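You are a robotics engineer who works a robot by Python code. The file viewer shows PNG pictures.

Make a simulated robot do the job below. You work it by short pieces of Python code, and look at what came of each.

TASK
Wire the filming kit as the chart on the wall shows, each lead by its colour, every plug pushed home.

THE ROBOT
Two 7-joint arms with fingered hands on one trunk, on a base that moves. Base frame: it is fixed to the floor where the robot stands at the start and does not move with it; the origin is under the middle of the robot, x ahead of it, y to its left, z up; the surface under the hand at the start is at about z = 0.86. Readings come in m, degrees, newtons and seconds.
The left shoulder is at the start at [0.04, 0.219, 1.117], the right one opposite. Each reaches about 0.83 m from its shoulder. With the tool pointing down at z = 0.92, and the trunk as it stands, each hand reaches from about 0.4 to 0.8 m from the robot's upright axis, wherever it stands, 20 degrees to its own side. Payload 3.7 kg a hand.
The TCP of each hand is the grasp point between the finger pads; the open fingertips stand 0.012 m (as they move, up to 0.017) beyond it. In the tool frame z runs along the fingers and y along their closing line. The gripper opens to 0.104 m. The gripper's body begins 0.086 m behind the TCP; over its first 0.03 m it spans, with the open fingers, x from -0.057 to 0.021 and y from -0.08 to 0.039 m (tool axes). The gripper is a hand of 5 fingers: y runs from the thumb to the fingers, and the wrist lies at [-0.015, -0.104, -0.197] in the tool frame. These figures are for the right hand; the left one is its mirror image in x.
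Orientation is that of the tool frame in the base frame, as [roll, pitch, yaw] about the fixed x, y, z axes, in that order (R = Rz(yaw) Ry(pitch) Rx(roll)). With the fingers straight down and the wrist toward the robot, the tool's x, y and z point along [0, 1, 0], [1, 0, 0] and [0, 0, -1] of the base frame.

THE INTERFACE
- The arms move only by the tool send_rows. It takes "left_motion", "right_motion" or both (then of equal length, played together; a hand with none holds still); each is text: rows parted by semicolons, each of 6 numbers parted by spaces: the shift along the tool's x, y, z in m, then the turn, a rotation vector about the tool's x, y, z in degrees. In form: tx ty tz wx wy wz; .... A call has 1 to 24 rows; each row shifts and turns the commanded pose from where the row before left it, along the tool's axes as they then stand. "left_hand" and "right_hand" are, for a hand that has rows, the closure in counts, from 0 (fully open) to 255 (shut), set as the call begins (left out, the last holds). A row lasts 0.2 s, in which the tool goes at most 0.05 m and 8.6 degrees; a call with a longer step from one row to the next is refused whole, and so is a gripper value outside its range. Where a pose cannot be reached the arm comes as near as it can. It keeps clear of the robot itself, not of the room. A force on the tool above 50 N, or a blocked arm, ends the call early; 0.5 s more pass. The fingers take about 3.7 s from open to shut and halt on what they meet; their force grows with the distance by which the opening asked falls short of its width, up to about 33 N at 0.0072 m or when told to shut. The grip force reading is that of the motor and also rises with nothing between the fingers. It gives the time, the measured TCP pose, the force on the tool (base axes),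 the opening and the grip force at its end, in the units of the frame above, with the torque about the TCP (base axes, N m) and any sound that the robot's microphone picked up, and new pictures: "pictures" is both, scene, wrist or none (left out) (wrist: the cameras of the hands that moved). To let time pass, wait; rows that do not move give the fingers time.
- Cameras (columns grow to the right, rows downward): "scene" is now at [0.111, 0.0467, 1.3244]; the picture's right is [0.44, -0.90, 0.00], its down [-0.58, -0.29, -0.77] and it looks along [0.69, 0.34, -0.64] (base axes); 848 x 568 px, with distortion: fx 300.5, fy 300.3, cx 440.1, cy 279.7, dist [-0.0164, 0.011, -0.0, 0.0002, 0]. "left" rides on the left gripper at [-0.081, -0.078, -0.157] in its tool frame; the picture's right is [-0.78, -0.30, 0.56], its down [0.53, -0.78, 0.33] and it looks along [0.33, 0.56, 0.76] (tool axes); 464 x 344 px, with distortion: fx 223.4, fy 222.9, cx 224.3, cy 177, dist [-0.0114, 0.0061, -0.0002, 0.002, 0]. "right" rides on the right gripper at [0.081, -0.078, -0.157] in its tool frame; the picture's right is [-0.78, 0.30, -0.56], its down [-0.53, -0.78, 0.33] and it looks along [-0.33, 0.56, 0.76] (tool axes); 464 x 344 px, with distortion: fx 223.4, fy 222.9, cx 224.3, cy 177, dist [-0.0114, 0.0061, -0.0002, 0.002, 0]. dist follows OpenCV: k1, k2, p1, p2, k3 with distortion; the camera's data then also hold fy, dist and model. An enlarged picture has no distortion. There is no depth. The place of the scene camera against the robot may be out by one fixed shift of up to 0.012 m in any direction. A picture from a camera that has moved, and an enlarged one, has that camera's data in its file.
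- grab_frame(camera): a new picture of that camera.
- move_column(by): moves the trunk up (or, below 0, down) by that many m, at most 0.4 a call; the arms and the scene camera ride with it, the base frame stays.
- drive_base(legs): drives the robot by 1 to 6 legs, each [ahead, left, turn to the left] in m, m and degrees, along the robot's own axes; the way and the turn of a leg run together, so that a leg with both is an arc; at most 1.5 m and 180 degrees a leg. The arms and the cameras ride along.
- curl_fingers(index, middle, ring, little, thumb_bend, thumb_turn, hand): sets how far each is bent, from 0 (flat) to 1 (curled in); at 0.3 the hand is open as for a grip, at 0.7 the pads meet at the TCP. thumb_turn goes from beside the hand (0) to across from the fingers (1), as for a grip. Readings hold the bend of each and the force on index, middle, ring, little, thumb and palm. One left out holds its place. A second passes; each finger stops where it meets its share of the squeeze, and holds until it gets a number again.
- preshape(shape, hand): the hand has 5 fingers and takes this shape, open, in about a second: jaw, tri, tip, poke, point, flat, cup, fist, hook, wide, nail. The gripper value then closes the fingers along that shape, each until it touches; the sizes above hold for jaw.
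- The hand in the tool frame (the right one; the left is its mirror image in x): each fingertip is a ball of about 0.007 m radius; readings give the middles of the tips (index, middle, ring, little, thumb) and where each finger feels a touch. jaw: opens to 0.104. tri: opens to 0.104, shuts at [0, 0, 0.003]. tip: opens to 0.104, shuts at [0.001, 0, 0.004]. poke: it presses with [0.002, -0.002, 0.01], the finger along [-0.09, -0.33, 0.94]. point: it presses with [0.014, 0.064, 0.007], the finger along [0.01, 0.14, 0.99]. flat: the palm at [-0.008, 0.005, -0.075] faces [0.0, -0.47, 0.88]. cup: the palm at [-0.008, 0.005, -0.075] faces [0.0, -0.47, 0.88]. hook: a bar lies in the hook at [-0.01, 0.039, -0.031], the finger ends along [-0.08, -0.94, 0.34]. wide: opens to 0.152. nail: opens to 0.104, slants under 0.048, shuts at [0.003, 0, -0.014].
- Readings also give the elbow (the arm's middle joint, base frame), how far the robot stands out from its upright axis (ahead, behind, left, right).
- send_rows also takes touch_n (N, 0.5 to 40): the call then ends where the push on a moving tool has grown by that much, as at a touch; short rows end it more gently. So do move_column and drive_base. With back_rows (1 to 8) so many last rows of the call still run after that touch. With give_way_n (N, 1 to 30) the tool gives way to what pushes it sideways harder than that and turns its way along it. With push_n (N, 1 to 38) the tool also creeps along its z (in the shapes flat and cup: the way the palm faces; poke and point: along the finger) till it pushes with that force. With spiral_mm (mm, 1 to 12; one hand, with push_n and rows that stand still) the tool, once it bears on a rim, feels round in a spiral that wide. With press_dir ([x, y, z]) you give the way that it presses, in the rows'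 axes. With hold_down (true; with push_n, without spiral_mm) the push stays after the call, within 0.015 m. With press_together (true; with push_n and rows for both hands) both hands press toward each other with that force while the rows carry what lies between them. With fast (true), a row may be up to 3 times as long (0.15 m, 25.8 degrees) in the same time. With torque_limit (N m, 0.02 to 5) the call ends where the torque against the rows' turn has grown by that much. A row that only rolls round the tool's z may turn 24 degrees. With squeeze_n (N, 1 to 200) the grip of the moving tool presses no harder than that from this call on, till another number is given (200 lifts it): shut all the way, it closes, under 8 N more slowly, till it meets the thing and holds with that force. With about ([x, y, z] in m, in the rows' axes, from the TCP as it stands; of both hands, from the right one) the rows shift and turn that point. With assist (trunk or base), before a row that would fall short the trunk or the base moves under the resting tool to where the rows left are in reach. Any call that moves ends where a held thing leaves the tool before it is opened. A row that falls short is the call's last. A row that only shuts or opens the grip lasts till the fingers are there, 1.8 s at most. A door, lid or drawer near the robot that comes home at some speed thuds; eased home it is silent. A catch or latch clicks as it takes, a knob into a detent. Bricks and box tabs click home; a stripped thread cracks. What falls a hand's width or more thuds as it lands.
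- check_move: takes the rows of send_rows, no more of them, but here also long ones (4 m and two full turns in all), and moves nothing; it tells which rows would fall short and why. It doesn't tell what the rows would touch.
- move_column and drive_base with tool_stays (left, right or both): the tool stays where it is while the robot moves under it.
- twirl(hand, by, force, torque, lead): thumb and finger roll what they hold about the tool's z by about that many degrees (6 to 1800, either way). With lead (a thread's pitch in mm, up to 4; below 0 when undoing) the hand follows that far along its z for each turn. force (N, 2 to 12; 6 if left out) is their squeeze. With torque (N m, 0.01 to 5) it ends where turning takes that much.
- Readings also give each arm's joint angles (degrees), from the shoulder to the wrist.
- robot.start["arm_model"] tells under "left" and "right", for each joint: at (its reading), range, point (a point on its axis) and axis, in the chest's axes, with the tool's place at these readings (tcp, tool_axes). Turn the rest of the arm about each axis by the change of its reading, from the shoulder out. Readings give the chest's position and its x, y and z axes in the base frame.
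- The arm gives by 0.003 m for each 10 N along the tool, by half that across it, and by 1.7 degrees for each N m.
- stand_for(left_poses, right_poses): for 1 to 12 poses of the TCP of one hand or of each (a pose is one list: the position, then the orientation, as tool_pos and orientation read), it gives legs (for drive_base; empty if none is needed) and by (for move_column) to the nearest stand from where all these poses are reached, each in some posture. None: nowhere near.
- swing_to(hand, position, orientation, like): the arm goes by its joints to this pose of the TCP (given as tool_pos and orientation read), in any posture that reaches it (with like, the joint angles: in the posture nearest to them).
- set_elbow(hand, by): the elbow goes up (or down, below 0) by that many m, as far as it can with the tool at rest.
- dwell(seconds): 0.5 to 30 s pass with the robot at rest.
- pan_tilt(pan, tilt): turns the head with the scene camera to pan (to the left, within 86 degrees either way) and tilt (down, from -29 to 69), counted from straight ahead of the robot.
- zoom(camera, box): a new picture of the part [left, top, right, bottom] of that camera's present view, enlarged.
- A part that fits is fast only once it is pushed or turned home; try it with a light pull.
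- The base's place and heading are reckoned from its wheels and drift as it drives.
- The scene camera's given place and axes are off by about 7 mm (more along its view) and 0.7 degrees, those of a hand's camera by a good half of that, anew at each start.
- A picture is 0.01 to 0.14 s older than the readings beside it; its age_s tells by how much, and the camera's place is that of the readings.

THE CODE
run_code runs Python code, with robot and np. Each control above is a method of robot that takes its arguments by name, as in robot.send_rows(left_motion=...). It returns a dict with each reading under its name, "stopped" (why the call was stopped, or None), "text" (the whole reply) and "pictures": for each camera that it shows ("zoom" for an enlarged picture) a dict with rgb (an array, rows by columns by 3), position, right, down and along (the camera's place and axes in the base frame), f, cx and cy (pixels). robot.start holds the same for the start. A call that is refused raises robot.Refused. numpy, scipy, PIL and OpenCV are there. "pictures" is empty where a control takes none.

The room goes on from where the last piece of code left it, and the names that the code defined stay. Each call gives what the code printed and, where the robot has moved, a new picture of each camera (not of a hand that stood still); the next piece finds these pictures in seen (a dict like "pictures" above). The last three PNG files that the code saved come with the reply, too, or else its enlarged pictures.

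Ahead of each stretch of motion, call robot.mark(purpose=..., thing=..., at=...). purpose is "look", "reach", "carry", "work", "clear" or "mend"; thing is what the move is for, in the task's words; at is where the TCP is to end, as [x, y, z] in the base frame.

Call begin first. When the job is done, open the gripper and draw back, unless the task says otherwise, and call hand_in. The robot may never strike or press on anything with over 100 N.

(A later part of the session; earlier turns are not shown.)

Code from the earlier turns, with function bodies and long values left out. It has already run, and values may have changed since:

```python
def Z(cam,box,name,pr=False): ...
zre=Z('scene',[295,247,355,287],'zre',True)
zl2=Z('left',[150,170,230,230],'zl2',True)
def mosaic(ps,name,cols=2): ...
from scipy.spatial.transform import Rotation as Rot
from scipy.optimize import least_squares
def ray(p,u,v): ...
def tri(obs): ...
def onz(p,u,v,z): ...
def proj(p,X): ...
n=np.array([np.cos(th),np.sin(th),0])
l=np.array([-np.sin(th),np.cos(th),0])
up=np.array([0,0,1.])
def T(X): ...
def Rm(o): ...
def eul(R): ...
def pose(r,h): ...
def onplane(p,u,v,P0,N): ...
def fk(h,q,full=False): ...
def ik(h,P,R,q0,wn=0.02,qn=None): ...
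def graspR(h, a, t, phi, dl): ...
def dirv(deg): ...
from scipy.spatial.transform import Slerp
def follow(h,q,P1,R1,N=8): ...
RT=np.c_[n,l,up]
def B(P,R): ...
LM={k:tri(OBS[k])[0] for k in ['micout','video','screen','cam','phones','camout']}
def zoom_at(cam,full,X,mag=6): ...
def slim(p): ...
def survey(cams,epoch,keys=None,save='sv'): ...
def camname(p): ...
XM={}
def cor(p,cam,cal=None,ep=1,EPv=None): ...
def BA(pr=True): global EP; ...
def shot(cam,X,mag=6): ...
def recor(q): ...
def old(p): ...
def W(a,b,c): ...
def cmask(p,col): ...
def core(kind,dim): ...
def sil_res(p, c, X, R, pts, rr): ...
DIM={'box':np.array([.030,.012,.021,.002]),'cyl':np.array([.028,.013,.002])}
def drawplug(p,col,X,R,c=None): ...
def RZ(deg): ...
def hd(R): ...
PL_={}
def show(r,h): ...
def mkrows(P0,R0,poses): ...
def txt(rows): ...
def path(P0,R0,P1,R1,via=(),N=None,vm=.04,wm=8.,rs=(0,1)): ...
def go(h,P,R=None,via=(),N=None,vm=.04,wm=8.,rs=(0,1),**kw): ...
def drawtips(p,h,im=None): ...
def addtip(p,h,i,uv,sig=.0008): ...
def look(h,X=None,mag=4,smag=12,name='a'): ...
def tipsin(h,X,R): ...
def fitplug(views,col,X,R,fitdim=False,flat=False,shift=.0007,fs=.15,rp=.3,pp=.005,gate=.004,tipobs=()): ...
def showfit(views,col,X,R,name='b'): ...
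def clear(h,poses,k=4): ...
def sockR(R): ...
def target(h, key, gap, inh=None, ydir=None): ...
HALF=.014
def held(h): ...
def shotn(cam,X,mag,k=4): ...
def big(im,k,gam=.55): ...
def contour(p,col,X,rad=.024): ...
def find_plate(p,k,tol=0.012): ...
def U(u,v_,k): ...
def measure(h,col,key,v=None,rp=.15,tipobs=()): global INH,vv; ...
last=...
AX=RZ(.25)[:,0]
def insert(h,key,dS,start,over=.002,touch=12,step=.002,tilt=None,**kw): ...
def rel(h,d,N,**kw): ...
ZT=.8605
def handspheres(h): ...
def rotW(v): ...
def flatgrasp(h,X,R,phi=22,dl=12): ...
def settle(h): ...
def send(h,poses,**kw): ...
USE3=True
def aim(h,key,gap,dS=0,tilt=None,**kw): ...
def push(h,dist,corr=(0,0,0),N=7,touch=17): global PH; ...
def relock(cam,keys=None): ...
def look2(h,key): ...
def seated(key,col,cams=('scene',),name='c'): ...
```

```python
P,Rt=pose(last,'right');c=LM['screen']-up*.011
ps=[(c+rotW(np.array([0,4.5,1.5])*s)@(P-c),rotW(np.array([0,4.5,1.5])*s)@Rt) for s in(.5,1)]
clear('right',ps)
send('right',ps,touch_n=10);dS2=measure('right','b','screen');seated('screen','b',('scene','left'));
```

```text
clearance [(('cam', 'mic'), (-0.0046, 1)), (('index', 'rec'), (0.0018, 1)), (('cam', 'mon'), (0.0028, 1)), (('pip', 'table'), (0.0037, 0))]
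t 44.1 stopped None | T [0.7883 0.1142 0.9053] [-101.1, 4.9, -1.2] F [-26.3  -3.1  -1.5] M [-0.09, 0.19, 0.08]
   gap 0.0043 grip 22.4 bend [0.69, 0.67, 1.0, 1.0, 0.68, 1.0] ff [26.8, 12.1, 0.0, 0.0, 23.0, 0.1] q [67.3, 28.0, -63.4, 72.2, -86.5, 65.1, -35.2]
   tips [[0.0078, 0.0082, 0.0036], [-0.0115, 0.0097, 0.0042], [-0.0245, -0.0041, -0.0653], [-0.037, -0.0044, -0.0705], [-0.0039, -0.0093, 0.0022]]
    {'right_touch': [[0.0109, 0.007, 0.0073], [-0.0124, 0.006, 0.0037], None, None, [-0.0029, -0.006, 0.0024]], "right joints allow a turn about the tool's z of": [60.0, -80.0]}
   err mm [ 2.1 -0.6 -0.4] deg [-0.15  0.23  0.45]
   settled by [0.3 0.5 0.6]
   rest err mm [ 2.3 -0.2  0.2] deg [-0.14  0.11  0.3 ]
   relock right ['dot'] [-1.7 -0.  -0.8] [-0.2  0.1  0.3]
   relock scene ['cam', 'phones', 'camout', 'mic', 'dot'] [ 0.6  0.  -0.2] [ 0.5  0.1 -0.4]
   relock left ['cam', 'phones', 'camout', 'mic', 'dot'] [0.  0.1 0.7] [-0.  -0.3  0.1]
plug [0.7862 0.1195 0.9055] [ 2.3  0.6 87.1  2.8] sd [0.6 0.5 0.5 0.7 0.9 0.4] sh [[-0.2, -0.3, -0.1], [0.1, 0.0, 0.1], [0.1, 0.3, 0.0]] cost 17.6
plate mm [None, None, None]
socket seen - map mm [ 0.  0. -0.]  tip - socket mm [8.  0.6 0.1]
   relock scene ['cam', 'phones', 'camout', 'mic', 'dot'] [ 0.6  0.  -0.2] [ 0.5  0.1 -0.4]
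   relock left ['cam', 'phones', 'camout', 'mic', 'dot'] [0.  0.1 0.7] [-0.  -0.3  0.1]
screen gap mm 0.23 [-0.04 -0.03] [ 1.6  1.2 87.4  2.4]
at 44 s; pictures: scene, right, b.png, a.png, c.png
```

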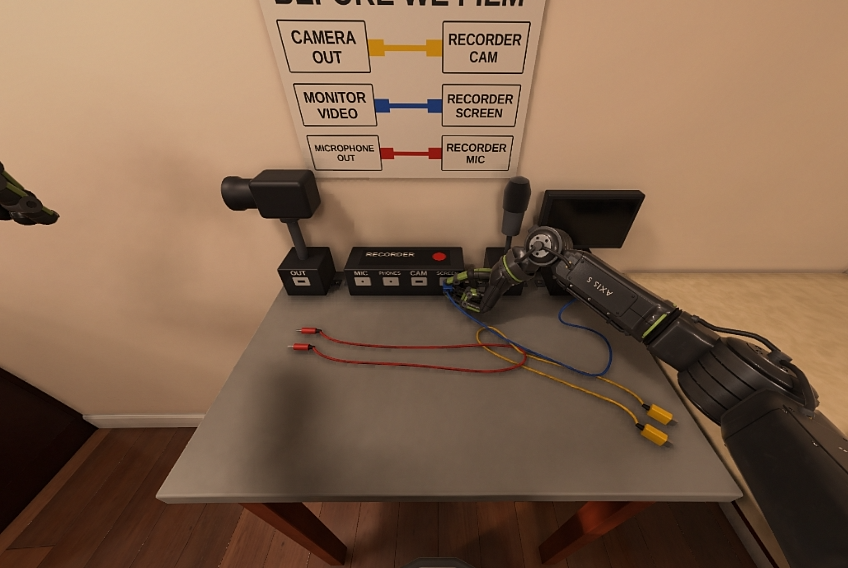

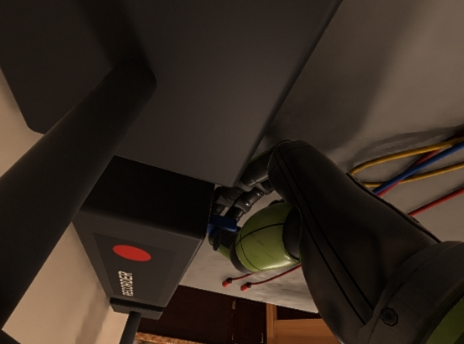

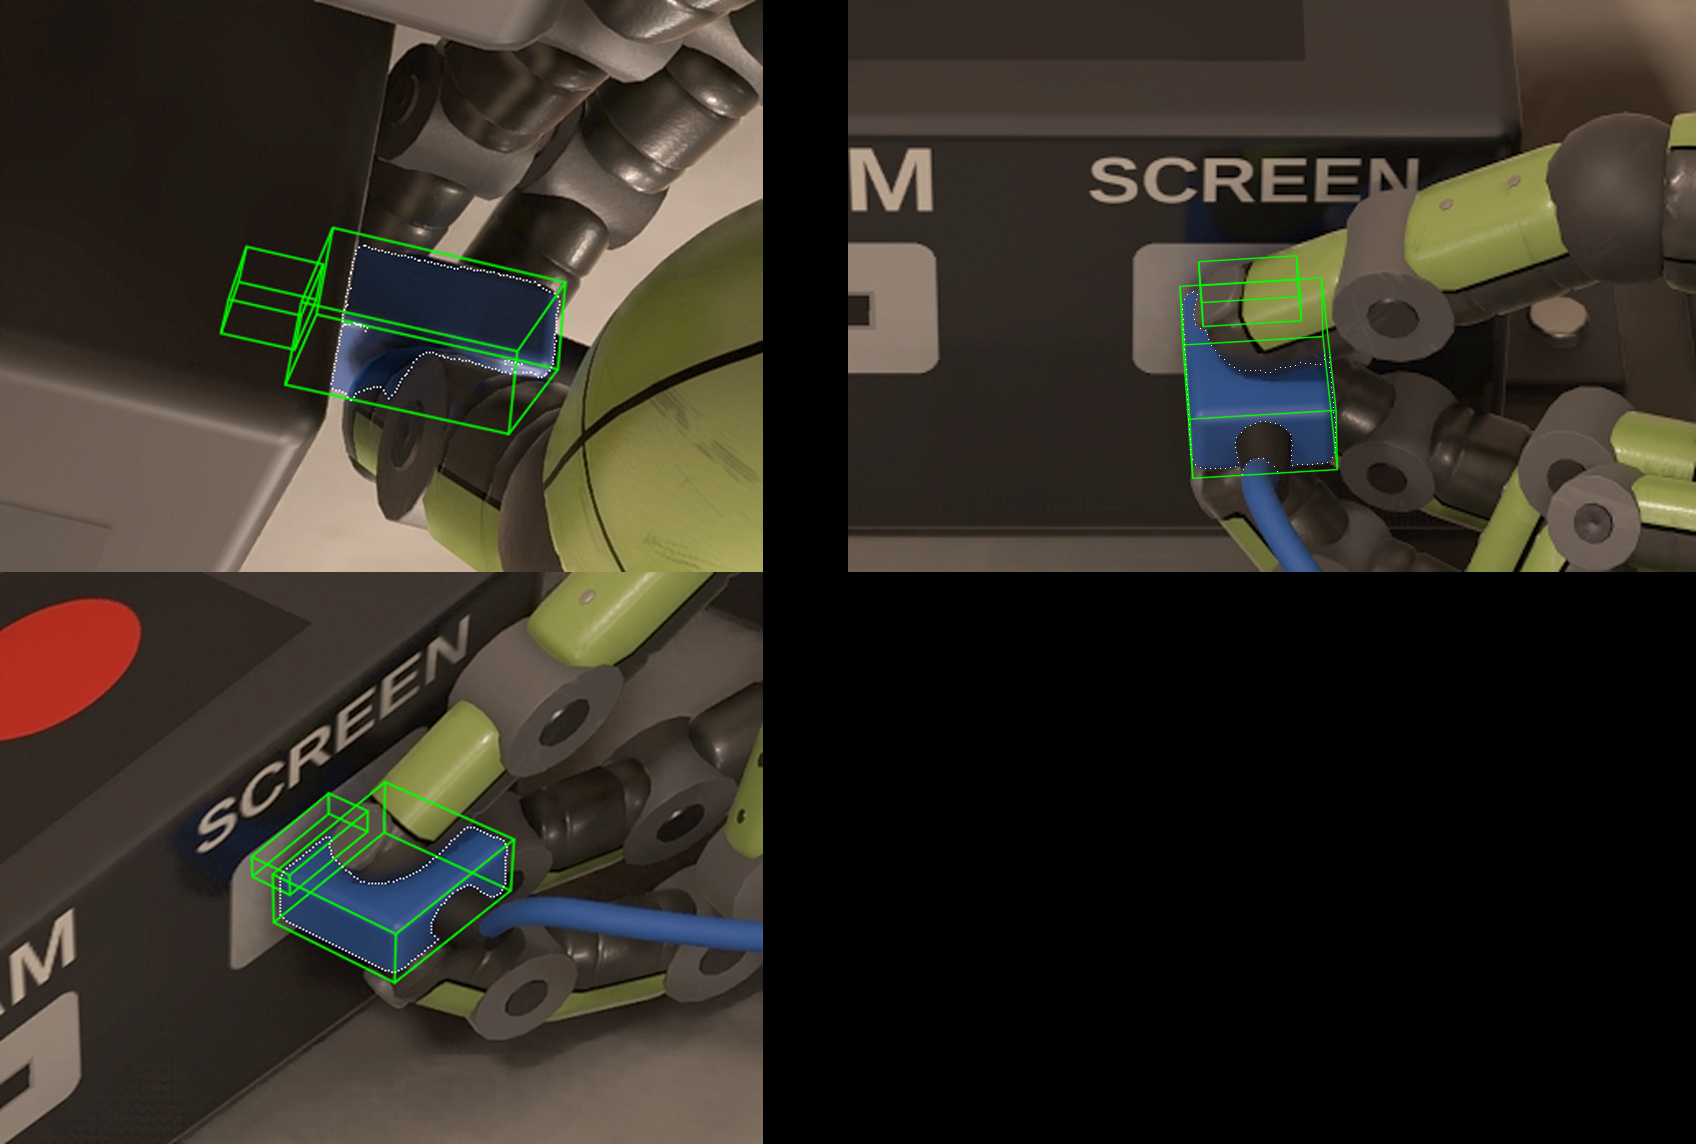

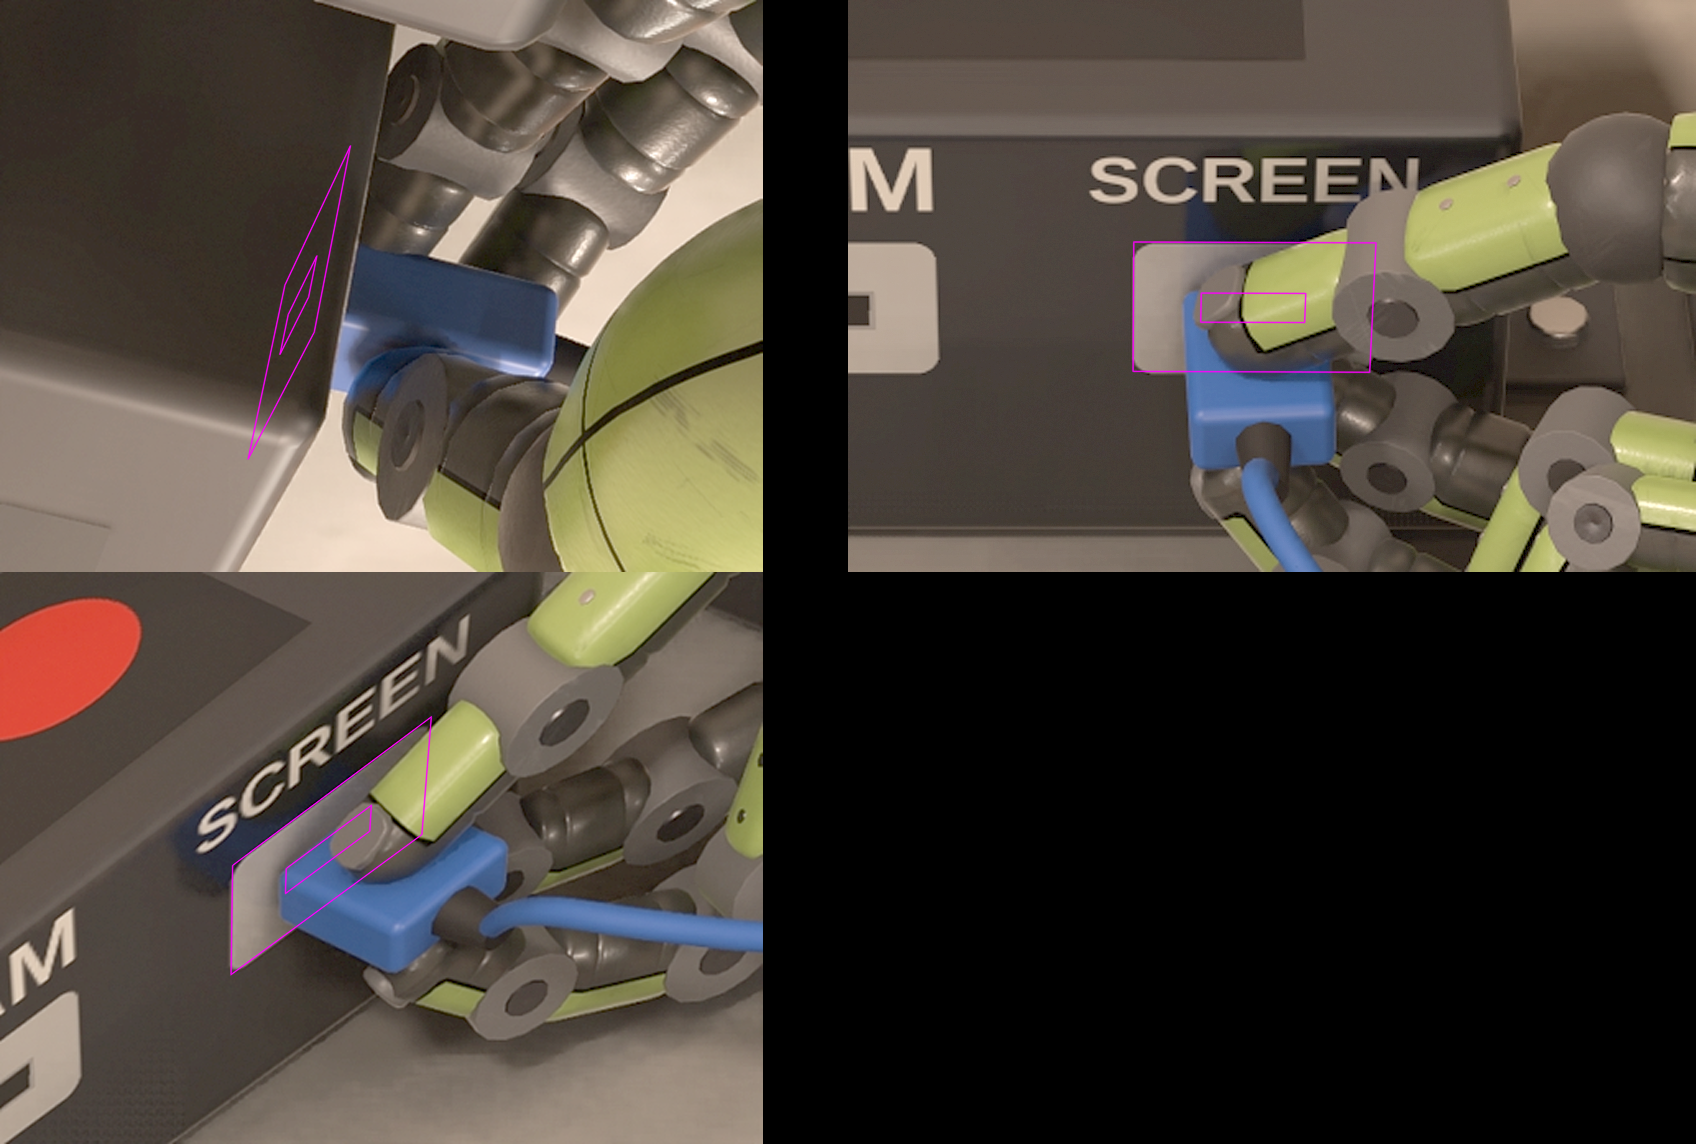

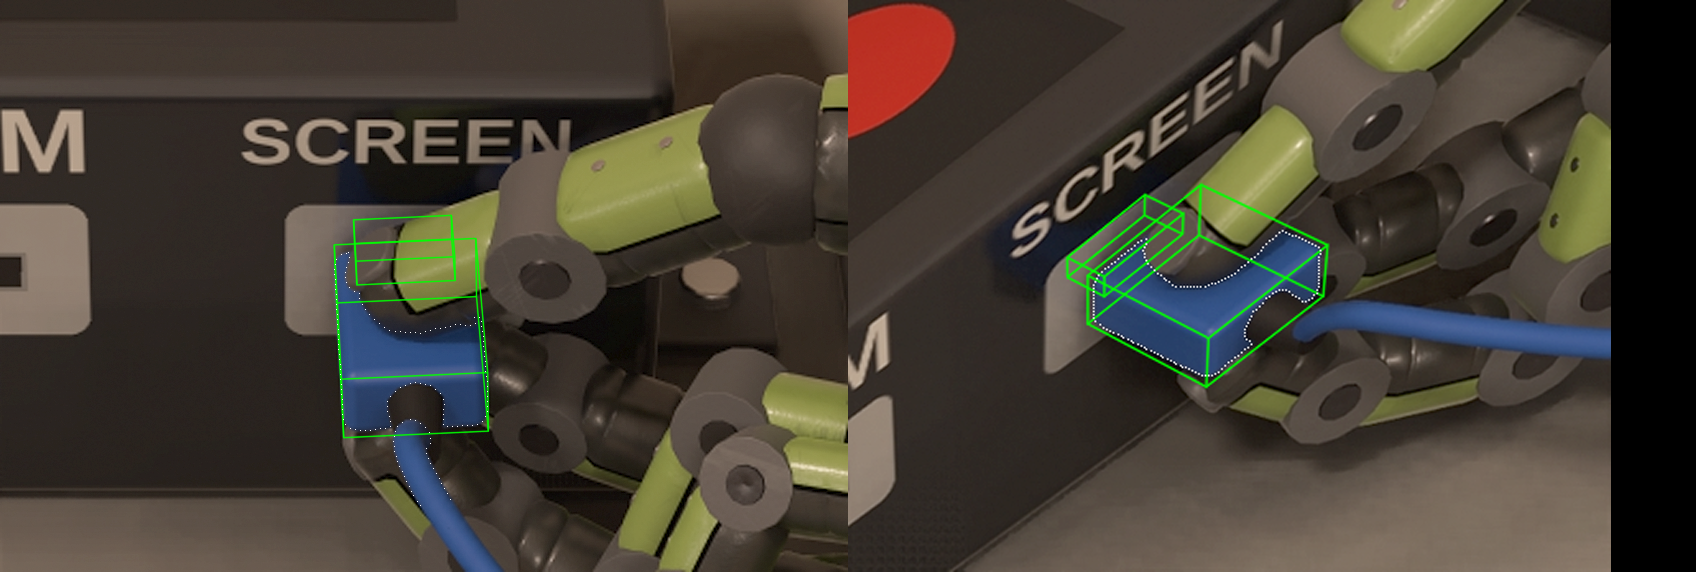

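```python
rel('right',-AX*.0135,3,still=2);seated('screen','b',('scene','left'));
```

```text
t 45.2 stopped None | T [0.7861 0.1129 0.9061] [-100.7, 4.3, -2.1] F [-2.9 -0.3 -2.1] M [-0.02, 0.04, -0.02]
   gap 0.0041 grip 21.9 bend [0.68, 0.67, 1.0, 1.0, 0.68, 1.0] ff [12.7, 11.0, 0.0, 0.1, 20.9, 0.0] q [66.7, 29.6, -63.5, 75.9, -87.9, 63.5, -32.5]
   tips [[0.0101, 0.0095, 0.0045], [-0.0115, 0.0097, 0.0042], [-0.0245, -0.0041, -0.0653], [-0.037, -0.0044, -0.0705], [-0.0027, -0.0096, 0.0031]]
    {'left_mean force': [-0.1, 0.1, 0.29], 'right_mean force': [-3.01, -1.2, -1.19], 'right_touch': [[0.0098, 0.0048, 0.0047], [-0.0112, 0.007, 0.0045], None, None, [-0.0006, -0.0064, 0.0033]], "right joints allow a turn about the tool's z of": [70.0, -210.0]}
   err mm [11.  -1.7  0.2] deg [ 0.16 -0.58 -0.78]
   settled by [0.6 2.3 0.4]
   rest err mm [11.6  0.6  0.6] deg [ 0.23 -0.75 -0.81]
   relock scene ['cam', 'phones', 'camout', 'mic', 'dot'] [ 0.5 -0.1  0. ] [ 0.6  0.1 -0.5]
   relock left ['cam', 'phones', 'camout', 'mic', 'dot'] [-0.4  0.7  0.2] [0.2 0.2 0.1]
screen gap mm 0.12 [-0.02 -0.05] [ 1.  -0.7 88.   1.9]
at 45 s; pictures: scene, left, c.png
```

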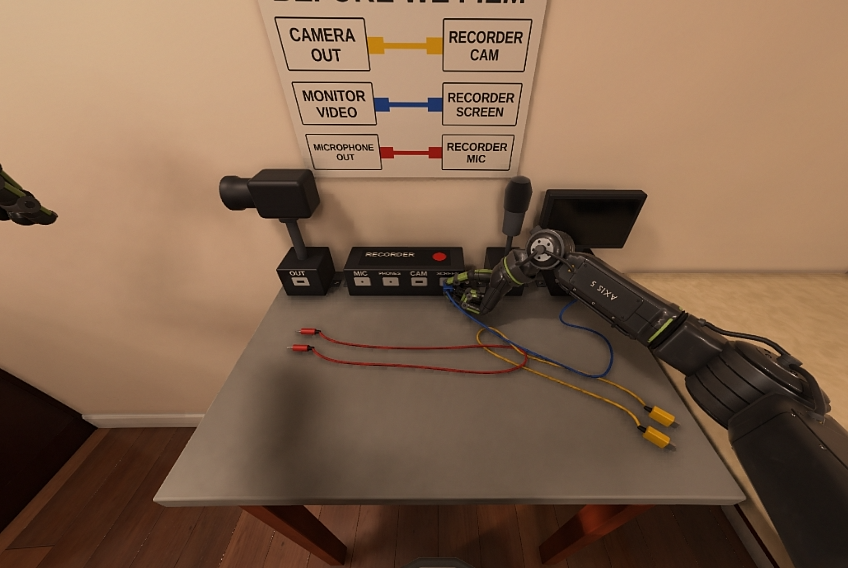

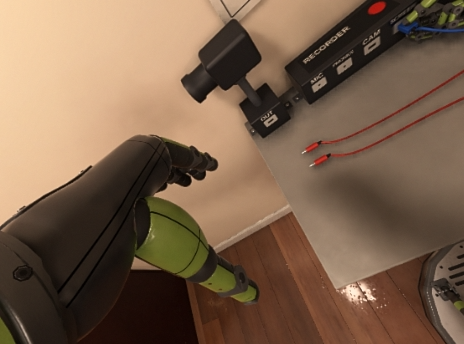

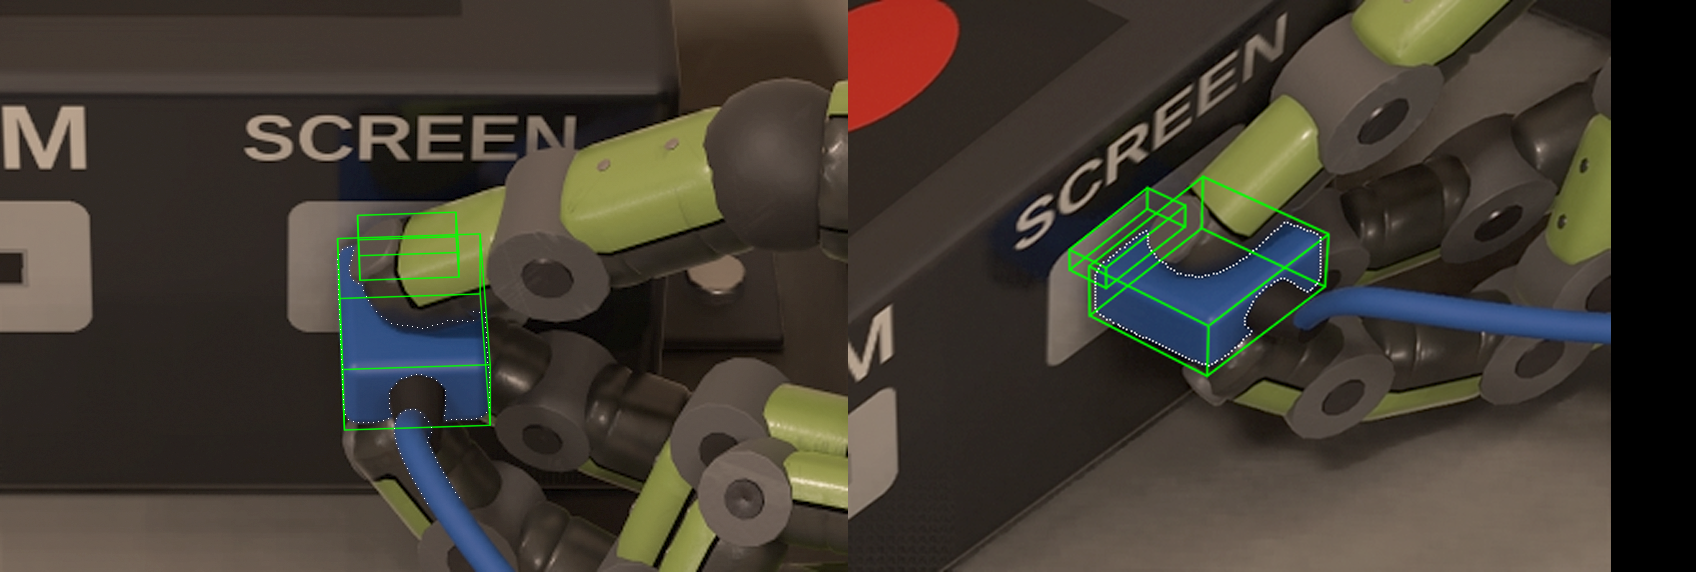

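```python
rel('right',-AX*.003,1,still=2);seated('screen','b',('scene','left'))
robot.mark(purpose='clear',thing='blue plug in recorder SCREEN',at=list(pose(last,'right')[0]-l*.04))
send('right',[],hand=213,still=1)
vr=[relock('scene')(shotn('scene',W(.673,.40,.867),10,2)),relock('left')(shotn('left',W(.673,.40,.867),6,2)),old(zre),old(zl2)]
for k,X in(('rA',W(.693,.399,.867)),('rB',W(.653,.40,.867))):
    X,R=fitplug(vr,'r',X,RZ(90),True,gate=.006);PL_[k]=(X,R);print(k,T(X),hd(R),fitplug.sd,fitplug.sh*1000)
showfit(vr[:2],'r',X,R)
for k in('redtipA','redtipB'): print(T(XM[k]))
```

```text
t 45.9 stopped None | T [0.7866 0.1134 0.9064] [-100.5, 4.1, -2.2] F [ 3.9  0.8 -2.5] M [0.01, -0.01, -0.01]
   gap 0.0044 grip 22.5 bend [0.68, 0.68, 1.0, 1.0, 0.68, 1.0] ff [11.1, 10.2, 0.1, 0.1, 19.5, 0.1] q [66.6, 30.0, -63.5, 76.7, -88.2, 63.1, -32.0]
   tips [[0.0087, 0.0086, 0.0043], [-0.0115, 0.0097, 0.0042], [-0.0245, -0.0041, -0.0653], [-0.037, -0.0044, -0.0705], [-0.0007, -0.0101, 0.0034]]
    {'left_mean force': [0.09, -0.21, -0.25], 'right_mean force': [3.06, 1.23, -1.45], 'right_touch': [[0.0094, 0.0053, 0.0028], [-0.011, 0.0064, 0.0038], None, None, [-0.0013, -0.0064, 0.0025]], "right joints allow a turn about the tool's z of": [70.0, -210.0]}
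   err mm [ 2.9 -1.8 -0.1] deg [ 0.05 -0.08 -0.09]
   settled by [-1.   2.3  1. ]
   rest err mm [1.9 0.5 0.9] deg [ 0.09 -0.24 -0.24]
   relock scene ['cam', 'phones', 'camout', 'mic', 'dot'] [ 0.5 -0.   0.1] [ 0.5  0.1 -0.5]
   relock left ['cam', 'phones', 'camout', 'mic', 'dot'] [-0.9  0.8  0.4] [ 0.6  0.5 -0.5]
screen gap mm 0.25 [-0.05 -0.06] [ 0.9 -2.3 87.   1.9]
t 48.0 stopped None | T [0.7868 0.1135 0.9061] [-100.5, 4.1, -2.1] F [ 0.2  0.2 -0.8] M [0.02, 0.0, -0.03]
   gap 0.0165 grip 0.0 bend [0.63, 0.63, 0.97, 0.97, 0.63, 1.0] ff [0.0, 0.0, 0.0, 0.0, 0.0, 0.1] q [66.7, 29.7, -63.5, 76.1, -88.0, 63.3, -32.4]
   tips [[0.0088, 0.0159, 0.0031], [-0.0088, 0.0158, 0.0047], [-0.0249, -0.0062, -0.0574], [-0.0375, -0.0083, -0.0634], [0.0, -0.0165, 0.0027]]
    {'left_mean force': [-0.1, 0.22, 0.01], 'right_mean force': [0.38, -0.02, -0.4], "right joints allow a turn about the tool's z of": [70.0, -210.0]}
   settled by [-1.6  0.9  0.5]
   relock scene ['cam', 'phones', 'camout', 'mic', 'dot'] [ 0.4 -0.   0. ] [ 0.7  0.2 -0.5]
   relock left ['cam', 'phones', 'camout', 'mic', 'dot'] [-0.6  0.7 -0. ] [ 0.6  0.5 -0.5]
dim [0.0278 0.0117 0.0002]
rA [0.6919 0.3982 0.8667] [88.5  0.3 -2.  88. ] [0.8 0.8 1.1 1.4 3.4 0.8] [[ 0.0264  0.0864  0.0649]
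 [ 0.278  -0.0591  0.0508]
 [ 0.1989 -0.1399  0.1517]
 [-0.5175  0.0909 -0.2718]]
dim [0.0278 0.0117 0.0002]
rB [0.6518 0.3993 0.8667] [88.4  0.3  3.9 86.1] [0.7 0.7 1.1 1.3 3.1 0.8] [[ 0.0917  0.0861  0.0884]
 [ 0.4067 -0.0651  0.1486]
 [ 0.1111 -0.0814  0.0931]
 [-0.6267  0.0399 -0.3356]]
[0.6916 0.4254 0.867 ]
[0.6514 0.4266 0.8669]
at 48 s; pictures: scene, right, c.png, b.png
```

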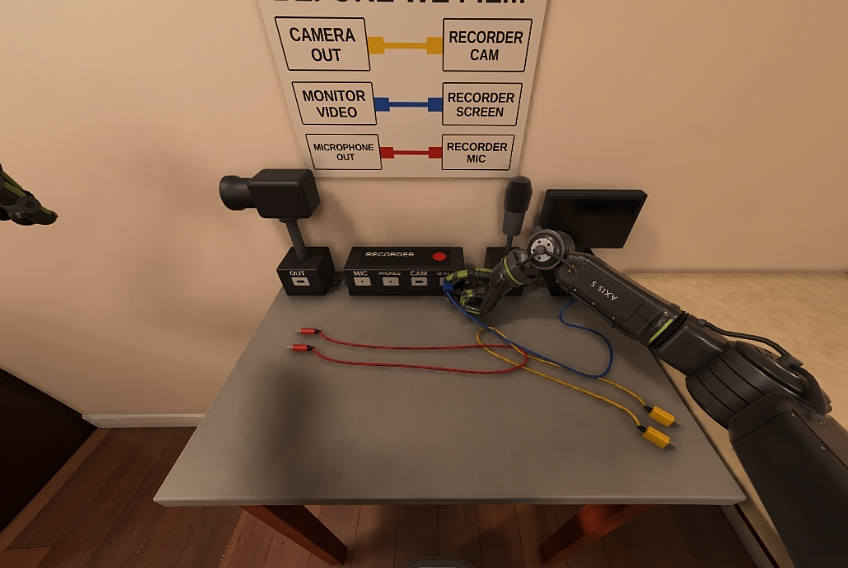

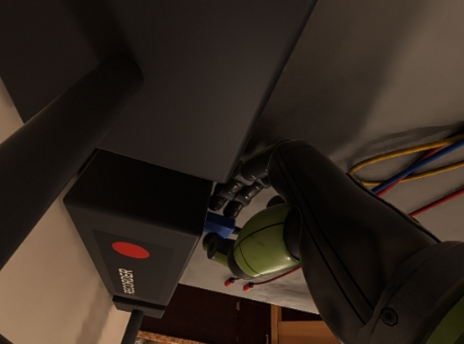

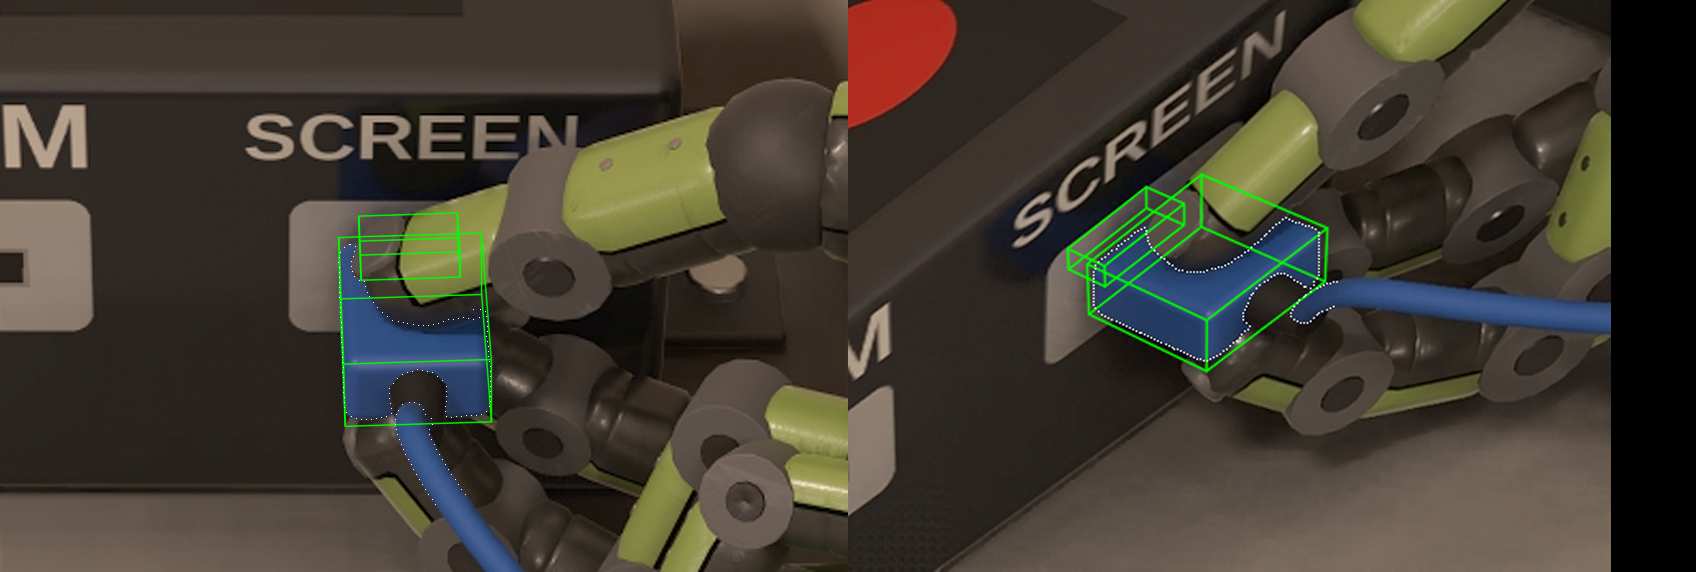

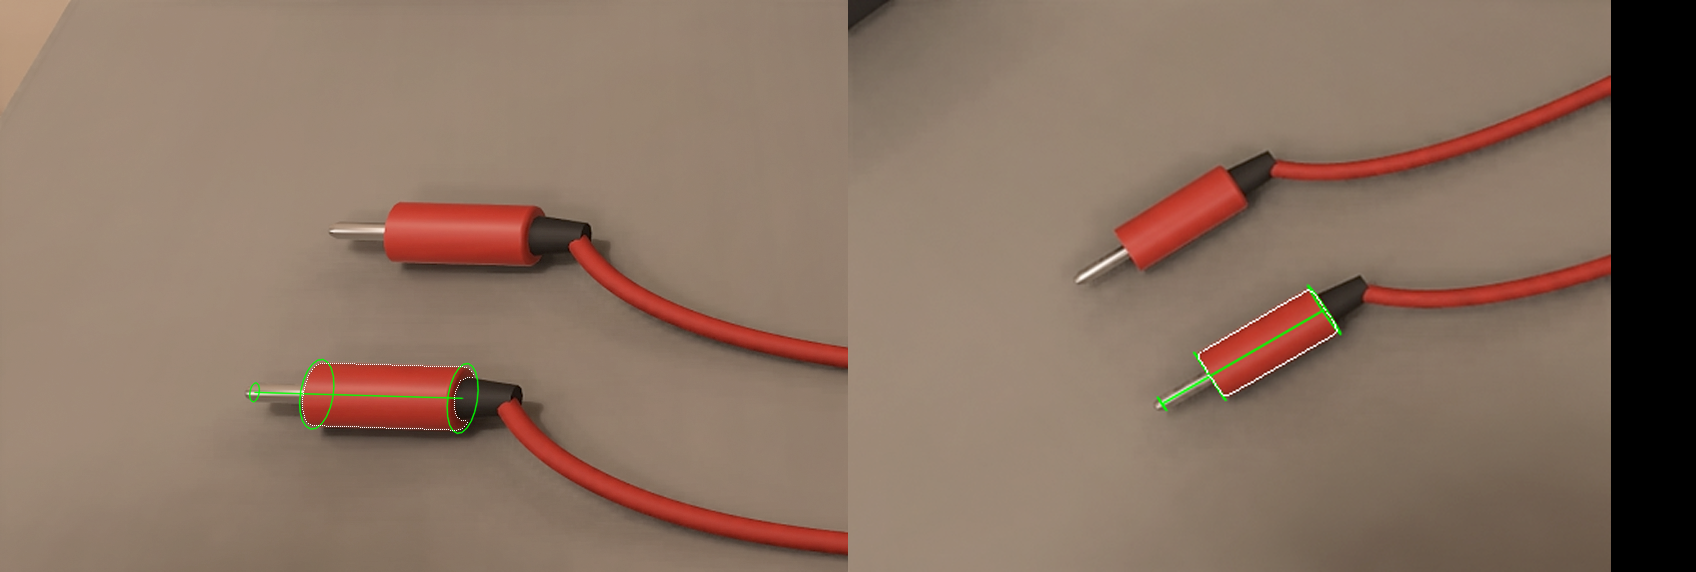

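```python
DIM['cyl']=np.array([.0279,.0118,.0006]);PIN=.014
def redgrasp(X,R,phi=40,dl=-3,h0=.0125):
    a=R[:,0].copy();a[2]=0;a/=np.linalg.norm(a)
    P=X-a*.0045;P[2]=ZT+h0
    return P,graspR('right',a,np.cross(a,up),phi,dl)
Pg,Rg=redgrasp(*PL_['rB'])
def retreat(h,d=1.):
    s=1 if h=='right' else -1;P,Rt=pose(last,h)
    return [(P+RT@np.array([-.005,-s*.011,.0005]),rotW([-3*s,-1,-3*s])@Rt),(P+RT@np.array([-.010,-s*.028,.003]),rotW([-8*s,-2,-6*s])@Rt),(P+RT@np.array([-.014,-s*.039,.02]),rotW([-15*s,-3,-6*s])@Rt)]
ps=retreat('right');Pa,Ra=ps[-1]
Rm_=Slerp([0,1],Rot.from_matrix([Ra,Rg]))(.45).as_matrix();Pm=W(.70,.15,.99)
ps+=path(Pa,Ra,Pm,Rm_,via=[Pa+up*.06-n*.02])
clear('right',ps,5)
robot.mark(purpose='clear',thing='blue plug in recorder SCREEN',at=list(Pm))
send('right',ps)
robot.mark(purpose='reach',thing='red plug',at=list(Pg))
last=robot.preshape(shape='tip',hand='right');show(last,'right');settle('right')
go('right',Pg+up*.035,Rg,via=[Pg+up*.1],check=True)
```

```text
clearance [(('pip', 'table'), (0.0039, 0)), (('index', 'rec'), (0.0109, 0)), (('thumb', 'rec'), (0.011, 0)), (('cam', 'mic'), (0.011, 0)), (('cam', 'mon'), (0.019, 0))]
t 50.5 stopped None | T [0.698  0.1498 0.9908] [-127.5, -34.6, 31.8] F [ 0.2 -0.2 -0.1] M [0.01, 0.01, 0.01]
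   gap 0.0167 grip 0.0 bend [0.63, 0.63, 0.95, 0.97, 0.63, 1.0] ff [0.1, 0.0, 0.0, 0.0, 0.1, 0.0] q [81.8, 33.3, -73.4, 107.7, -113.6, 72.0, -34.7]
   tips [[0.0088, 0.0159, 0.0031], [-0.0088, 0.0158, 0.0047], [-0.0248, -0.0066, -0.0551], [-0.0361, -0.0079, -0.0624], [-0.0002, -0.0165, 0.0032]]
    {"right joints allow a turn about the tool's z of": [360.0, -210.0]}
   err mm [-2.  -0.2  0.8] deg [-0.   -0.26 -0.12]
   settled by [ 0.9  1.5 -1. ]
   rest err mm [-1.1  1.3 -0.2] deg [-0.03 -0.38 -0.05]
t 51.5 stopped None | T [0.6984 0.1496 0.9909] [-127.4, -34.6, 31.7] F [0.2 1.4 0.2] M [0.02, 0.01, 0.03]
   gap 0.1019 grip 0.0 bend [0.32, 0.91, 0.95, 0.97, 0.3, 0.98] ff [0.1, 0.0, 0.0, 0.0, 0.0, 0.0] q [81.8, 33.3, -73.4, 107.6, -113.5, 72.0, -34.7]
   tips [[0.001, 0.0571, 0.0029], [-0.0098, -0.0057, -0.0436], [-0.0248, -0.0066, -0.0551], [-0.0361, -0.0079, -0.0624], [-0.0005, -0.0591, 0.0023]]
   settled by [-0.2  2.1  0.1]
10 every row is in reach
right fingertips at the last pose, as now bent (base frame): [[0.549, 0.597, 0.903], [0.503, 0.542, 0.934], [0.508, 0.523, 0.933], [0.511, 0.509, 0.931], [0.44, 0.559, 0.908]]
at 51 s; pictures: scene, right
```

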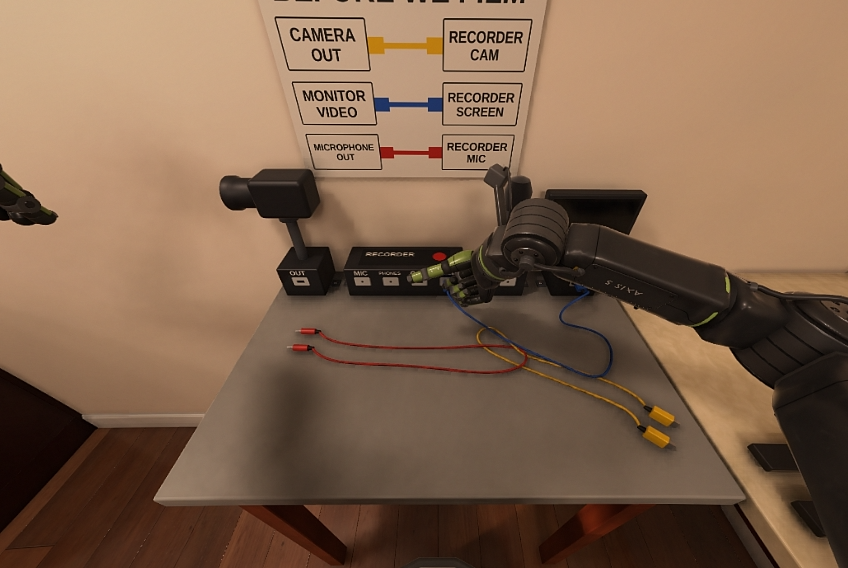

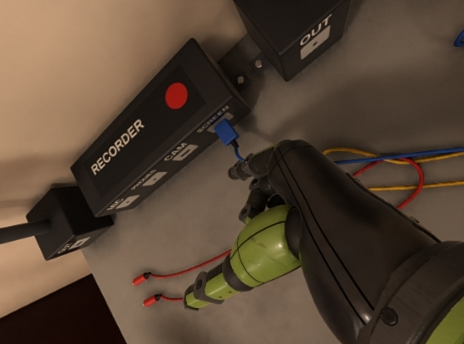

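```python
survey(['right'],1,save=None)
Pg,Rg=redgrasp(*PL_['rB'],phi=36)
go('right',Pg+up*.025,Rg,via=[Pg+up*.09],hand=199,N=13,still=1)
survey(['right'],1,save=None);V=BA()
v=look('right',PL_['rB'][0]+up*.01)
vs=v+[shotn('left',PL_['rB'][0],6,2)]
X,R=fitplug(vs,'r',*PL_['rB']);print(T(X),hd(R),fitplug.sd,fitplug.sh*1000)
```

```text
83 right micout [-17.  11.] 0.98
84 right cam [-13.8  16.9] 0.97
85 right phones [-10.9  17. ] 0.98
86 right mic [-7.2 15. ] 0.98
87 right dot [-13.8  13.4] 1.0
t 54.8 stopped None | T [0.6523 0.3914 0.8961] [-176.5, -35.8, 106.5] F [ 0.1 -0.7 -0.3] M [0.01, -0.01, -0.03]
   gap 0.0236 grip 0.2 bend [0.61, 0.93, 0.95, 0.96, 0.6, 1.0] ff [0.1, 0.0, 0.0, 0.0, 0.1, 0.0] q [81.7, -5.4, -93.0, 83.4, -139.0, 58.9, -65.0]
   tips [[-0.0002, 0.0183, 0.0038], [-0.0092, -0.0023, -0.0474], [-0.0245, -0.0072, -0.0557], [-0.0355, -0.0072, -0.0622], [-0.0001, -0.0205, 0.0033]]
    {"right joints allow a turn about the tool's z of": [60.0, -130.0]}
   err mm [ 0.6 -3.3 -1.9] deg [-0.19  0.41  0.2 ]
   settled by [-2.   1.2 -0.9]
   rest err mm [-1.4 -2.1 -2.8] deg [-0.15  0.3   0.23]
88 right phones [-15.6  16.3] 0.99
89 right camout [-10.1  14.9] 0.99
90 right mic [-11.1  11.8] 0.99
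scene [ 1.4 -4.2 -5.4  1.3  2.6 -5.4] [1.2 1.4 0.8 2.2 1.9 1.1]
left [ 4.7  0.7 -2.  -1.3 -1.3  2.9] [0.7 0.7 1.  2.  1.6 1.3]
right [ 3.7 -4.  -1.  -2.9 -3.   7.3] [0.4 0.5 0.6 1.3 1.1 1.1]
micout [ 0.8015 -0.0123  0.9059] [0.6 0.5 0.6]
video [ 0.802  -0.1675  0.906 ] [0.5 0.6 0.5]
screen [0.801  0.1198 0.9057] [0.5 0.5 0.6]
cam [0.8006 0.1819 0.9058] [0.5 0.5 0.6]
phones [0.8004 0.2439 0.9057] [0.5 0.5 0.6]
camout [0.7993 0.4409 0.9056] [0.7 0.7 0.8]
mic [0.8002 0.3059 0.9056] [0.5 0.5 0.6]
dot [0.849  0.138  0.9387] [0.6 0.5 0.6]
EP [-0.001   0.0013 -0.0009] cost 42.89857015427293 rms 0.6790669753990657 [(65, 'dot', np.float64(3.1)), (68, 'dot', np.float64(2.1)), (76, 'dot', np.float64(1.9)), (82, 'dot', np.float64(1.9))]
[0.6524 0.3992 0.8652] [88.5  0.6  1.1 88.8] [0.6 0.6 1.1 0.4 4.8 0.6] [[-0.2861 -0.3437 -0.2861]
 [-0.4017  0.3413 -0.0371]
 [ 0.6993  0.0041  0.2943]]
at 55 s; pictures: scene, right, a.png
```

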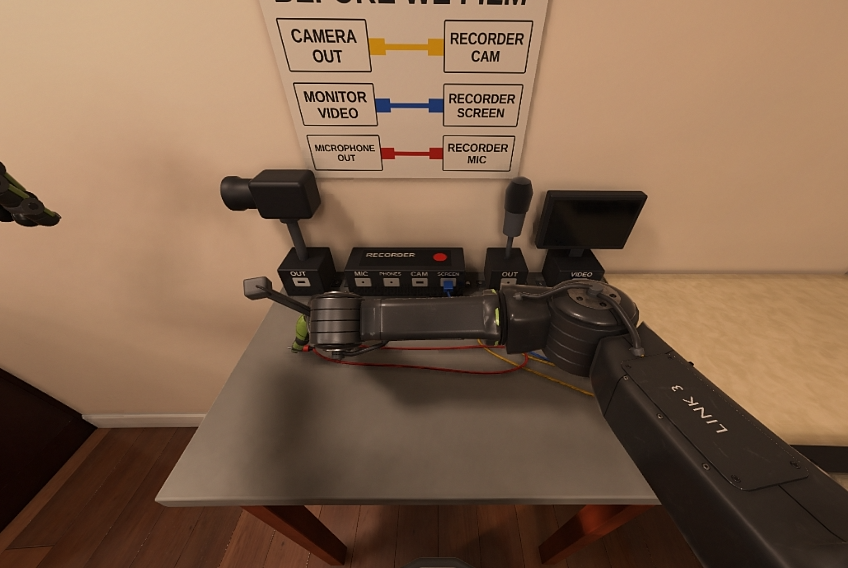

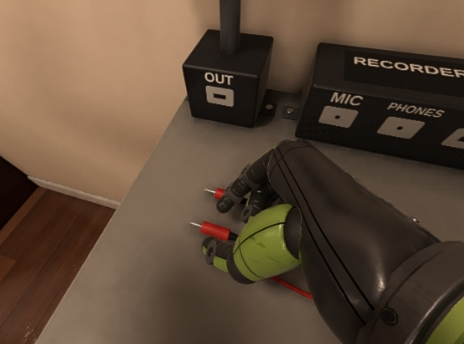

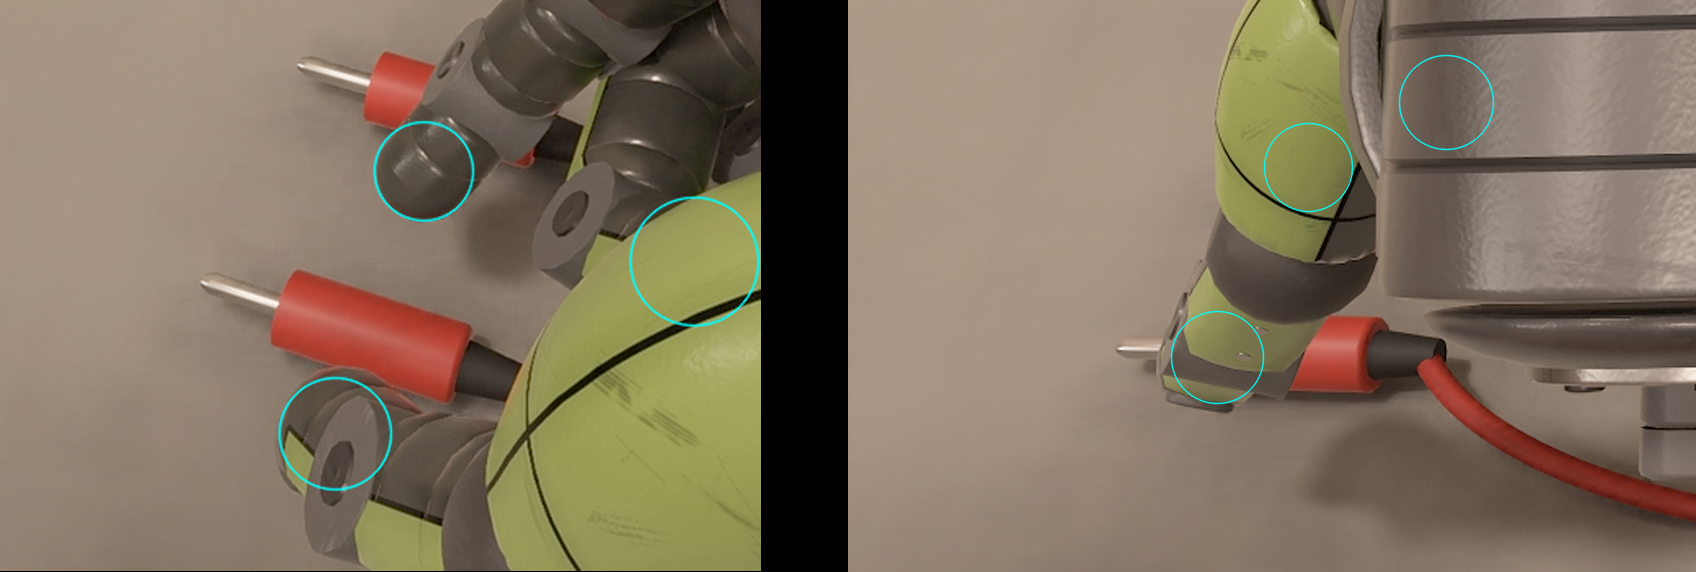

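```python
Pg,Rg=redgrasp(X,R,phi=36,h0=.0105);Pg=Pg+R[:,0]*.0015+n*.0005
P,Rt=pose(last,'right')
send('right',[(Pg+up*.012,Rg),(Pg+up*.006,Rg),(Pg+up*.003,Rg),(Pg,Rg)],touch_n=3)
PL_['rB']=(np.r_[X[:2],.8665],R)
v=look('right');tipsin('right',*PL_['rB'])
p=shot('left',X,7);mosaic([drawtips(p,'right')],'b',1)
```

```text
t 56.3 stopped None | T [0.6547 0.3958 0.8734] [-177.3, -35.8, 106.9] F [ 0.2 -1.4  0.5] M [-0.01, -0.03, -0.01]
   gap 0.0233 grip 0.1 bend [0.61, 0.93, 0.95, 0.96, 0.6, 1.0] ff [0.6, 0.0, 0.1, 0.0, 0.0, 0.0] q [79.4, -6.3, -94.8, 81.1, -141.9, 56.9, -64.1]
   tips [[-0.0002, 0.0183, 0.0038], [-0.0092, -0.0023, -0.0474], [-0.0245, -0.0072, -0.0557], [-0.0355, -0.0072, -0.0622], [-0.0001, -0.0205, 0.0033]]
    {'right_touch': [[-0.0049, 0.0187, 0.0111], None, None, None, None], "right joints allow a turn about the tool's z of": [50.0, -120.0]}
   err mm [ 1.8 -0.4  2.4] deg [-0.21 -0.24  0.03]
   settled by [-0.3  0.5 -1.2]
   rest err mm [1.6 0.1 1.2] deg [-0.18 -0.15 -0.05]
tips in plug frame mm (index, middle, thumb) [[-0.2, -20.1, 2.1], [-37.7, -1.4, 39.2], [-1.5, 18.6, 3.4]]
at 56 s; pictures: scene, right, a.png, b.png
```

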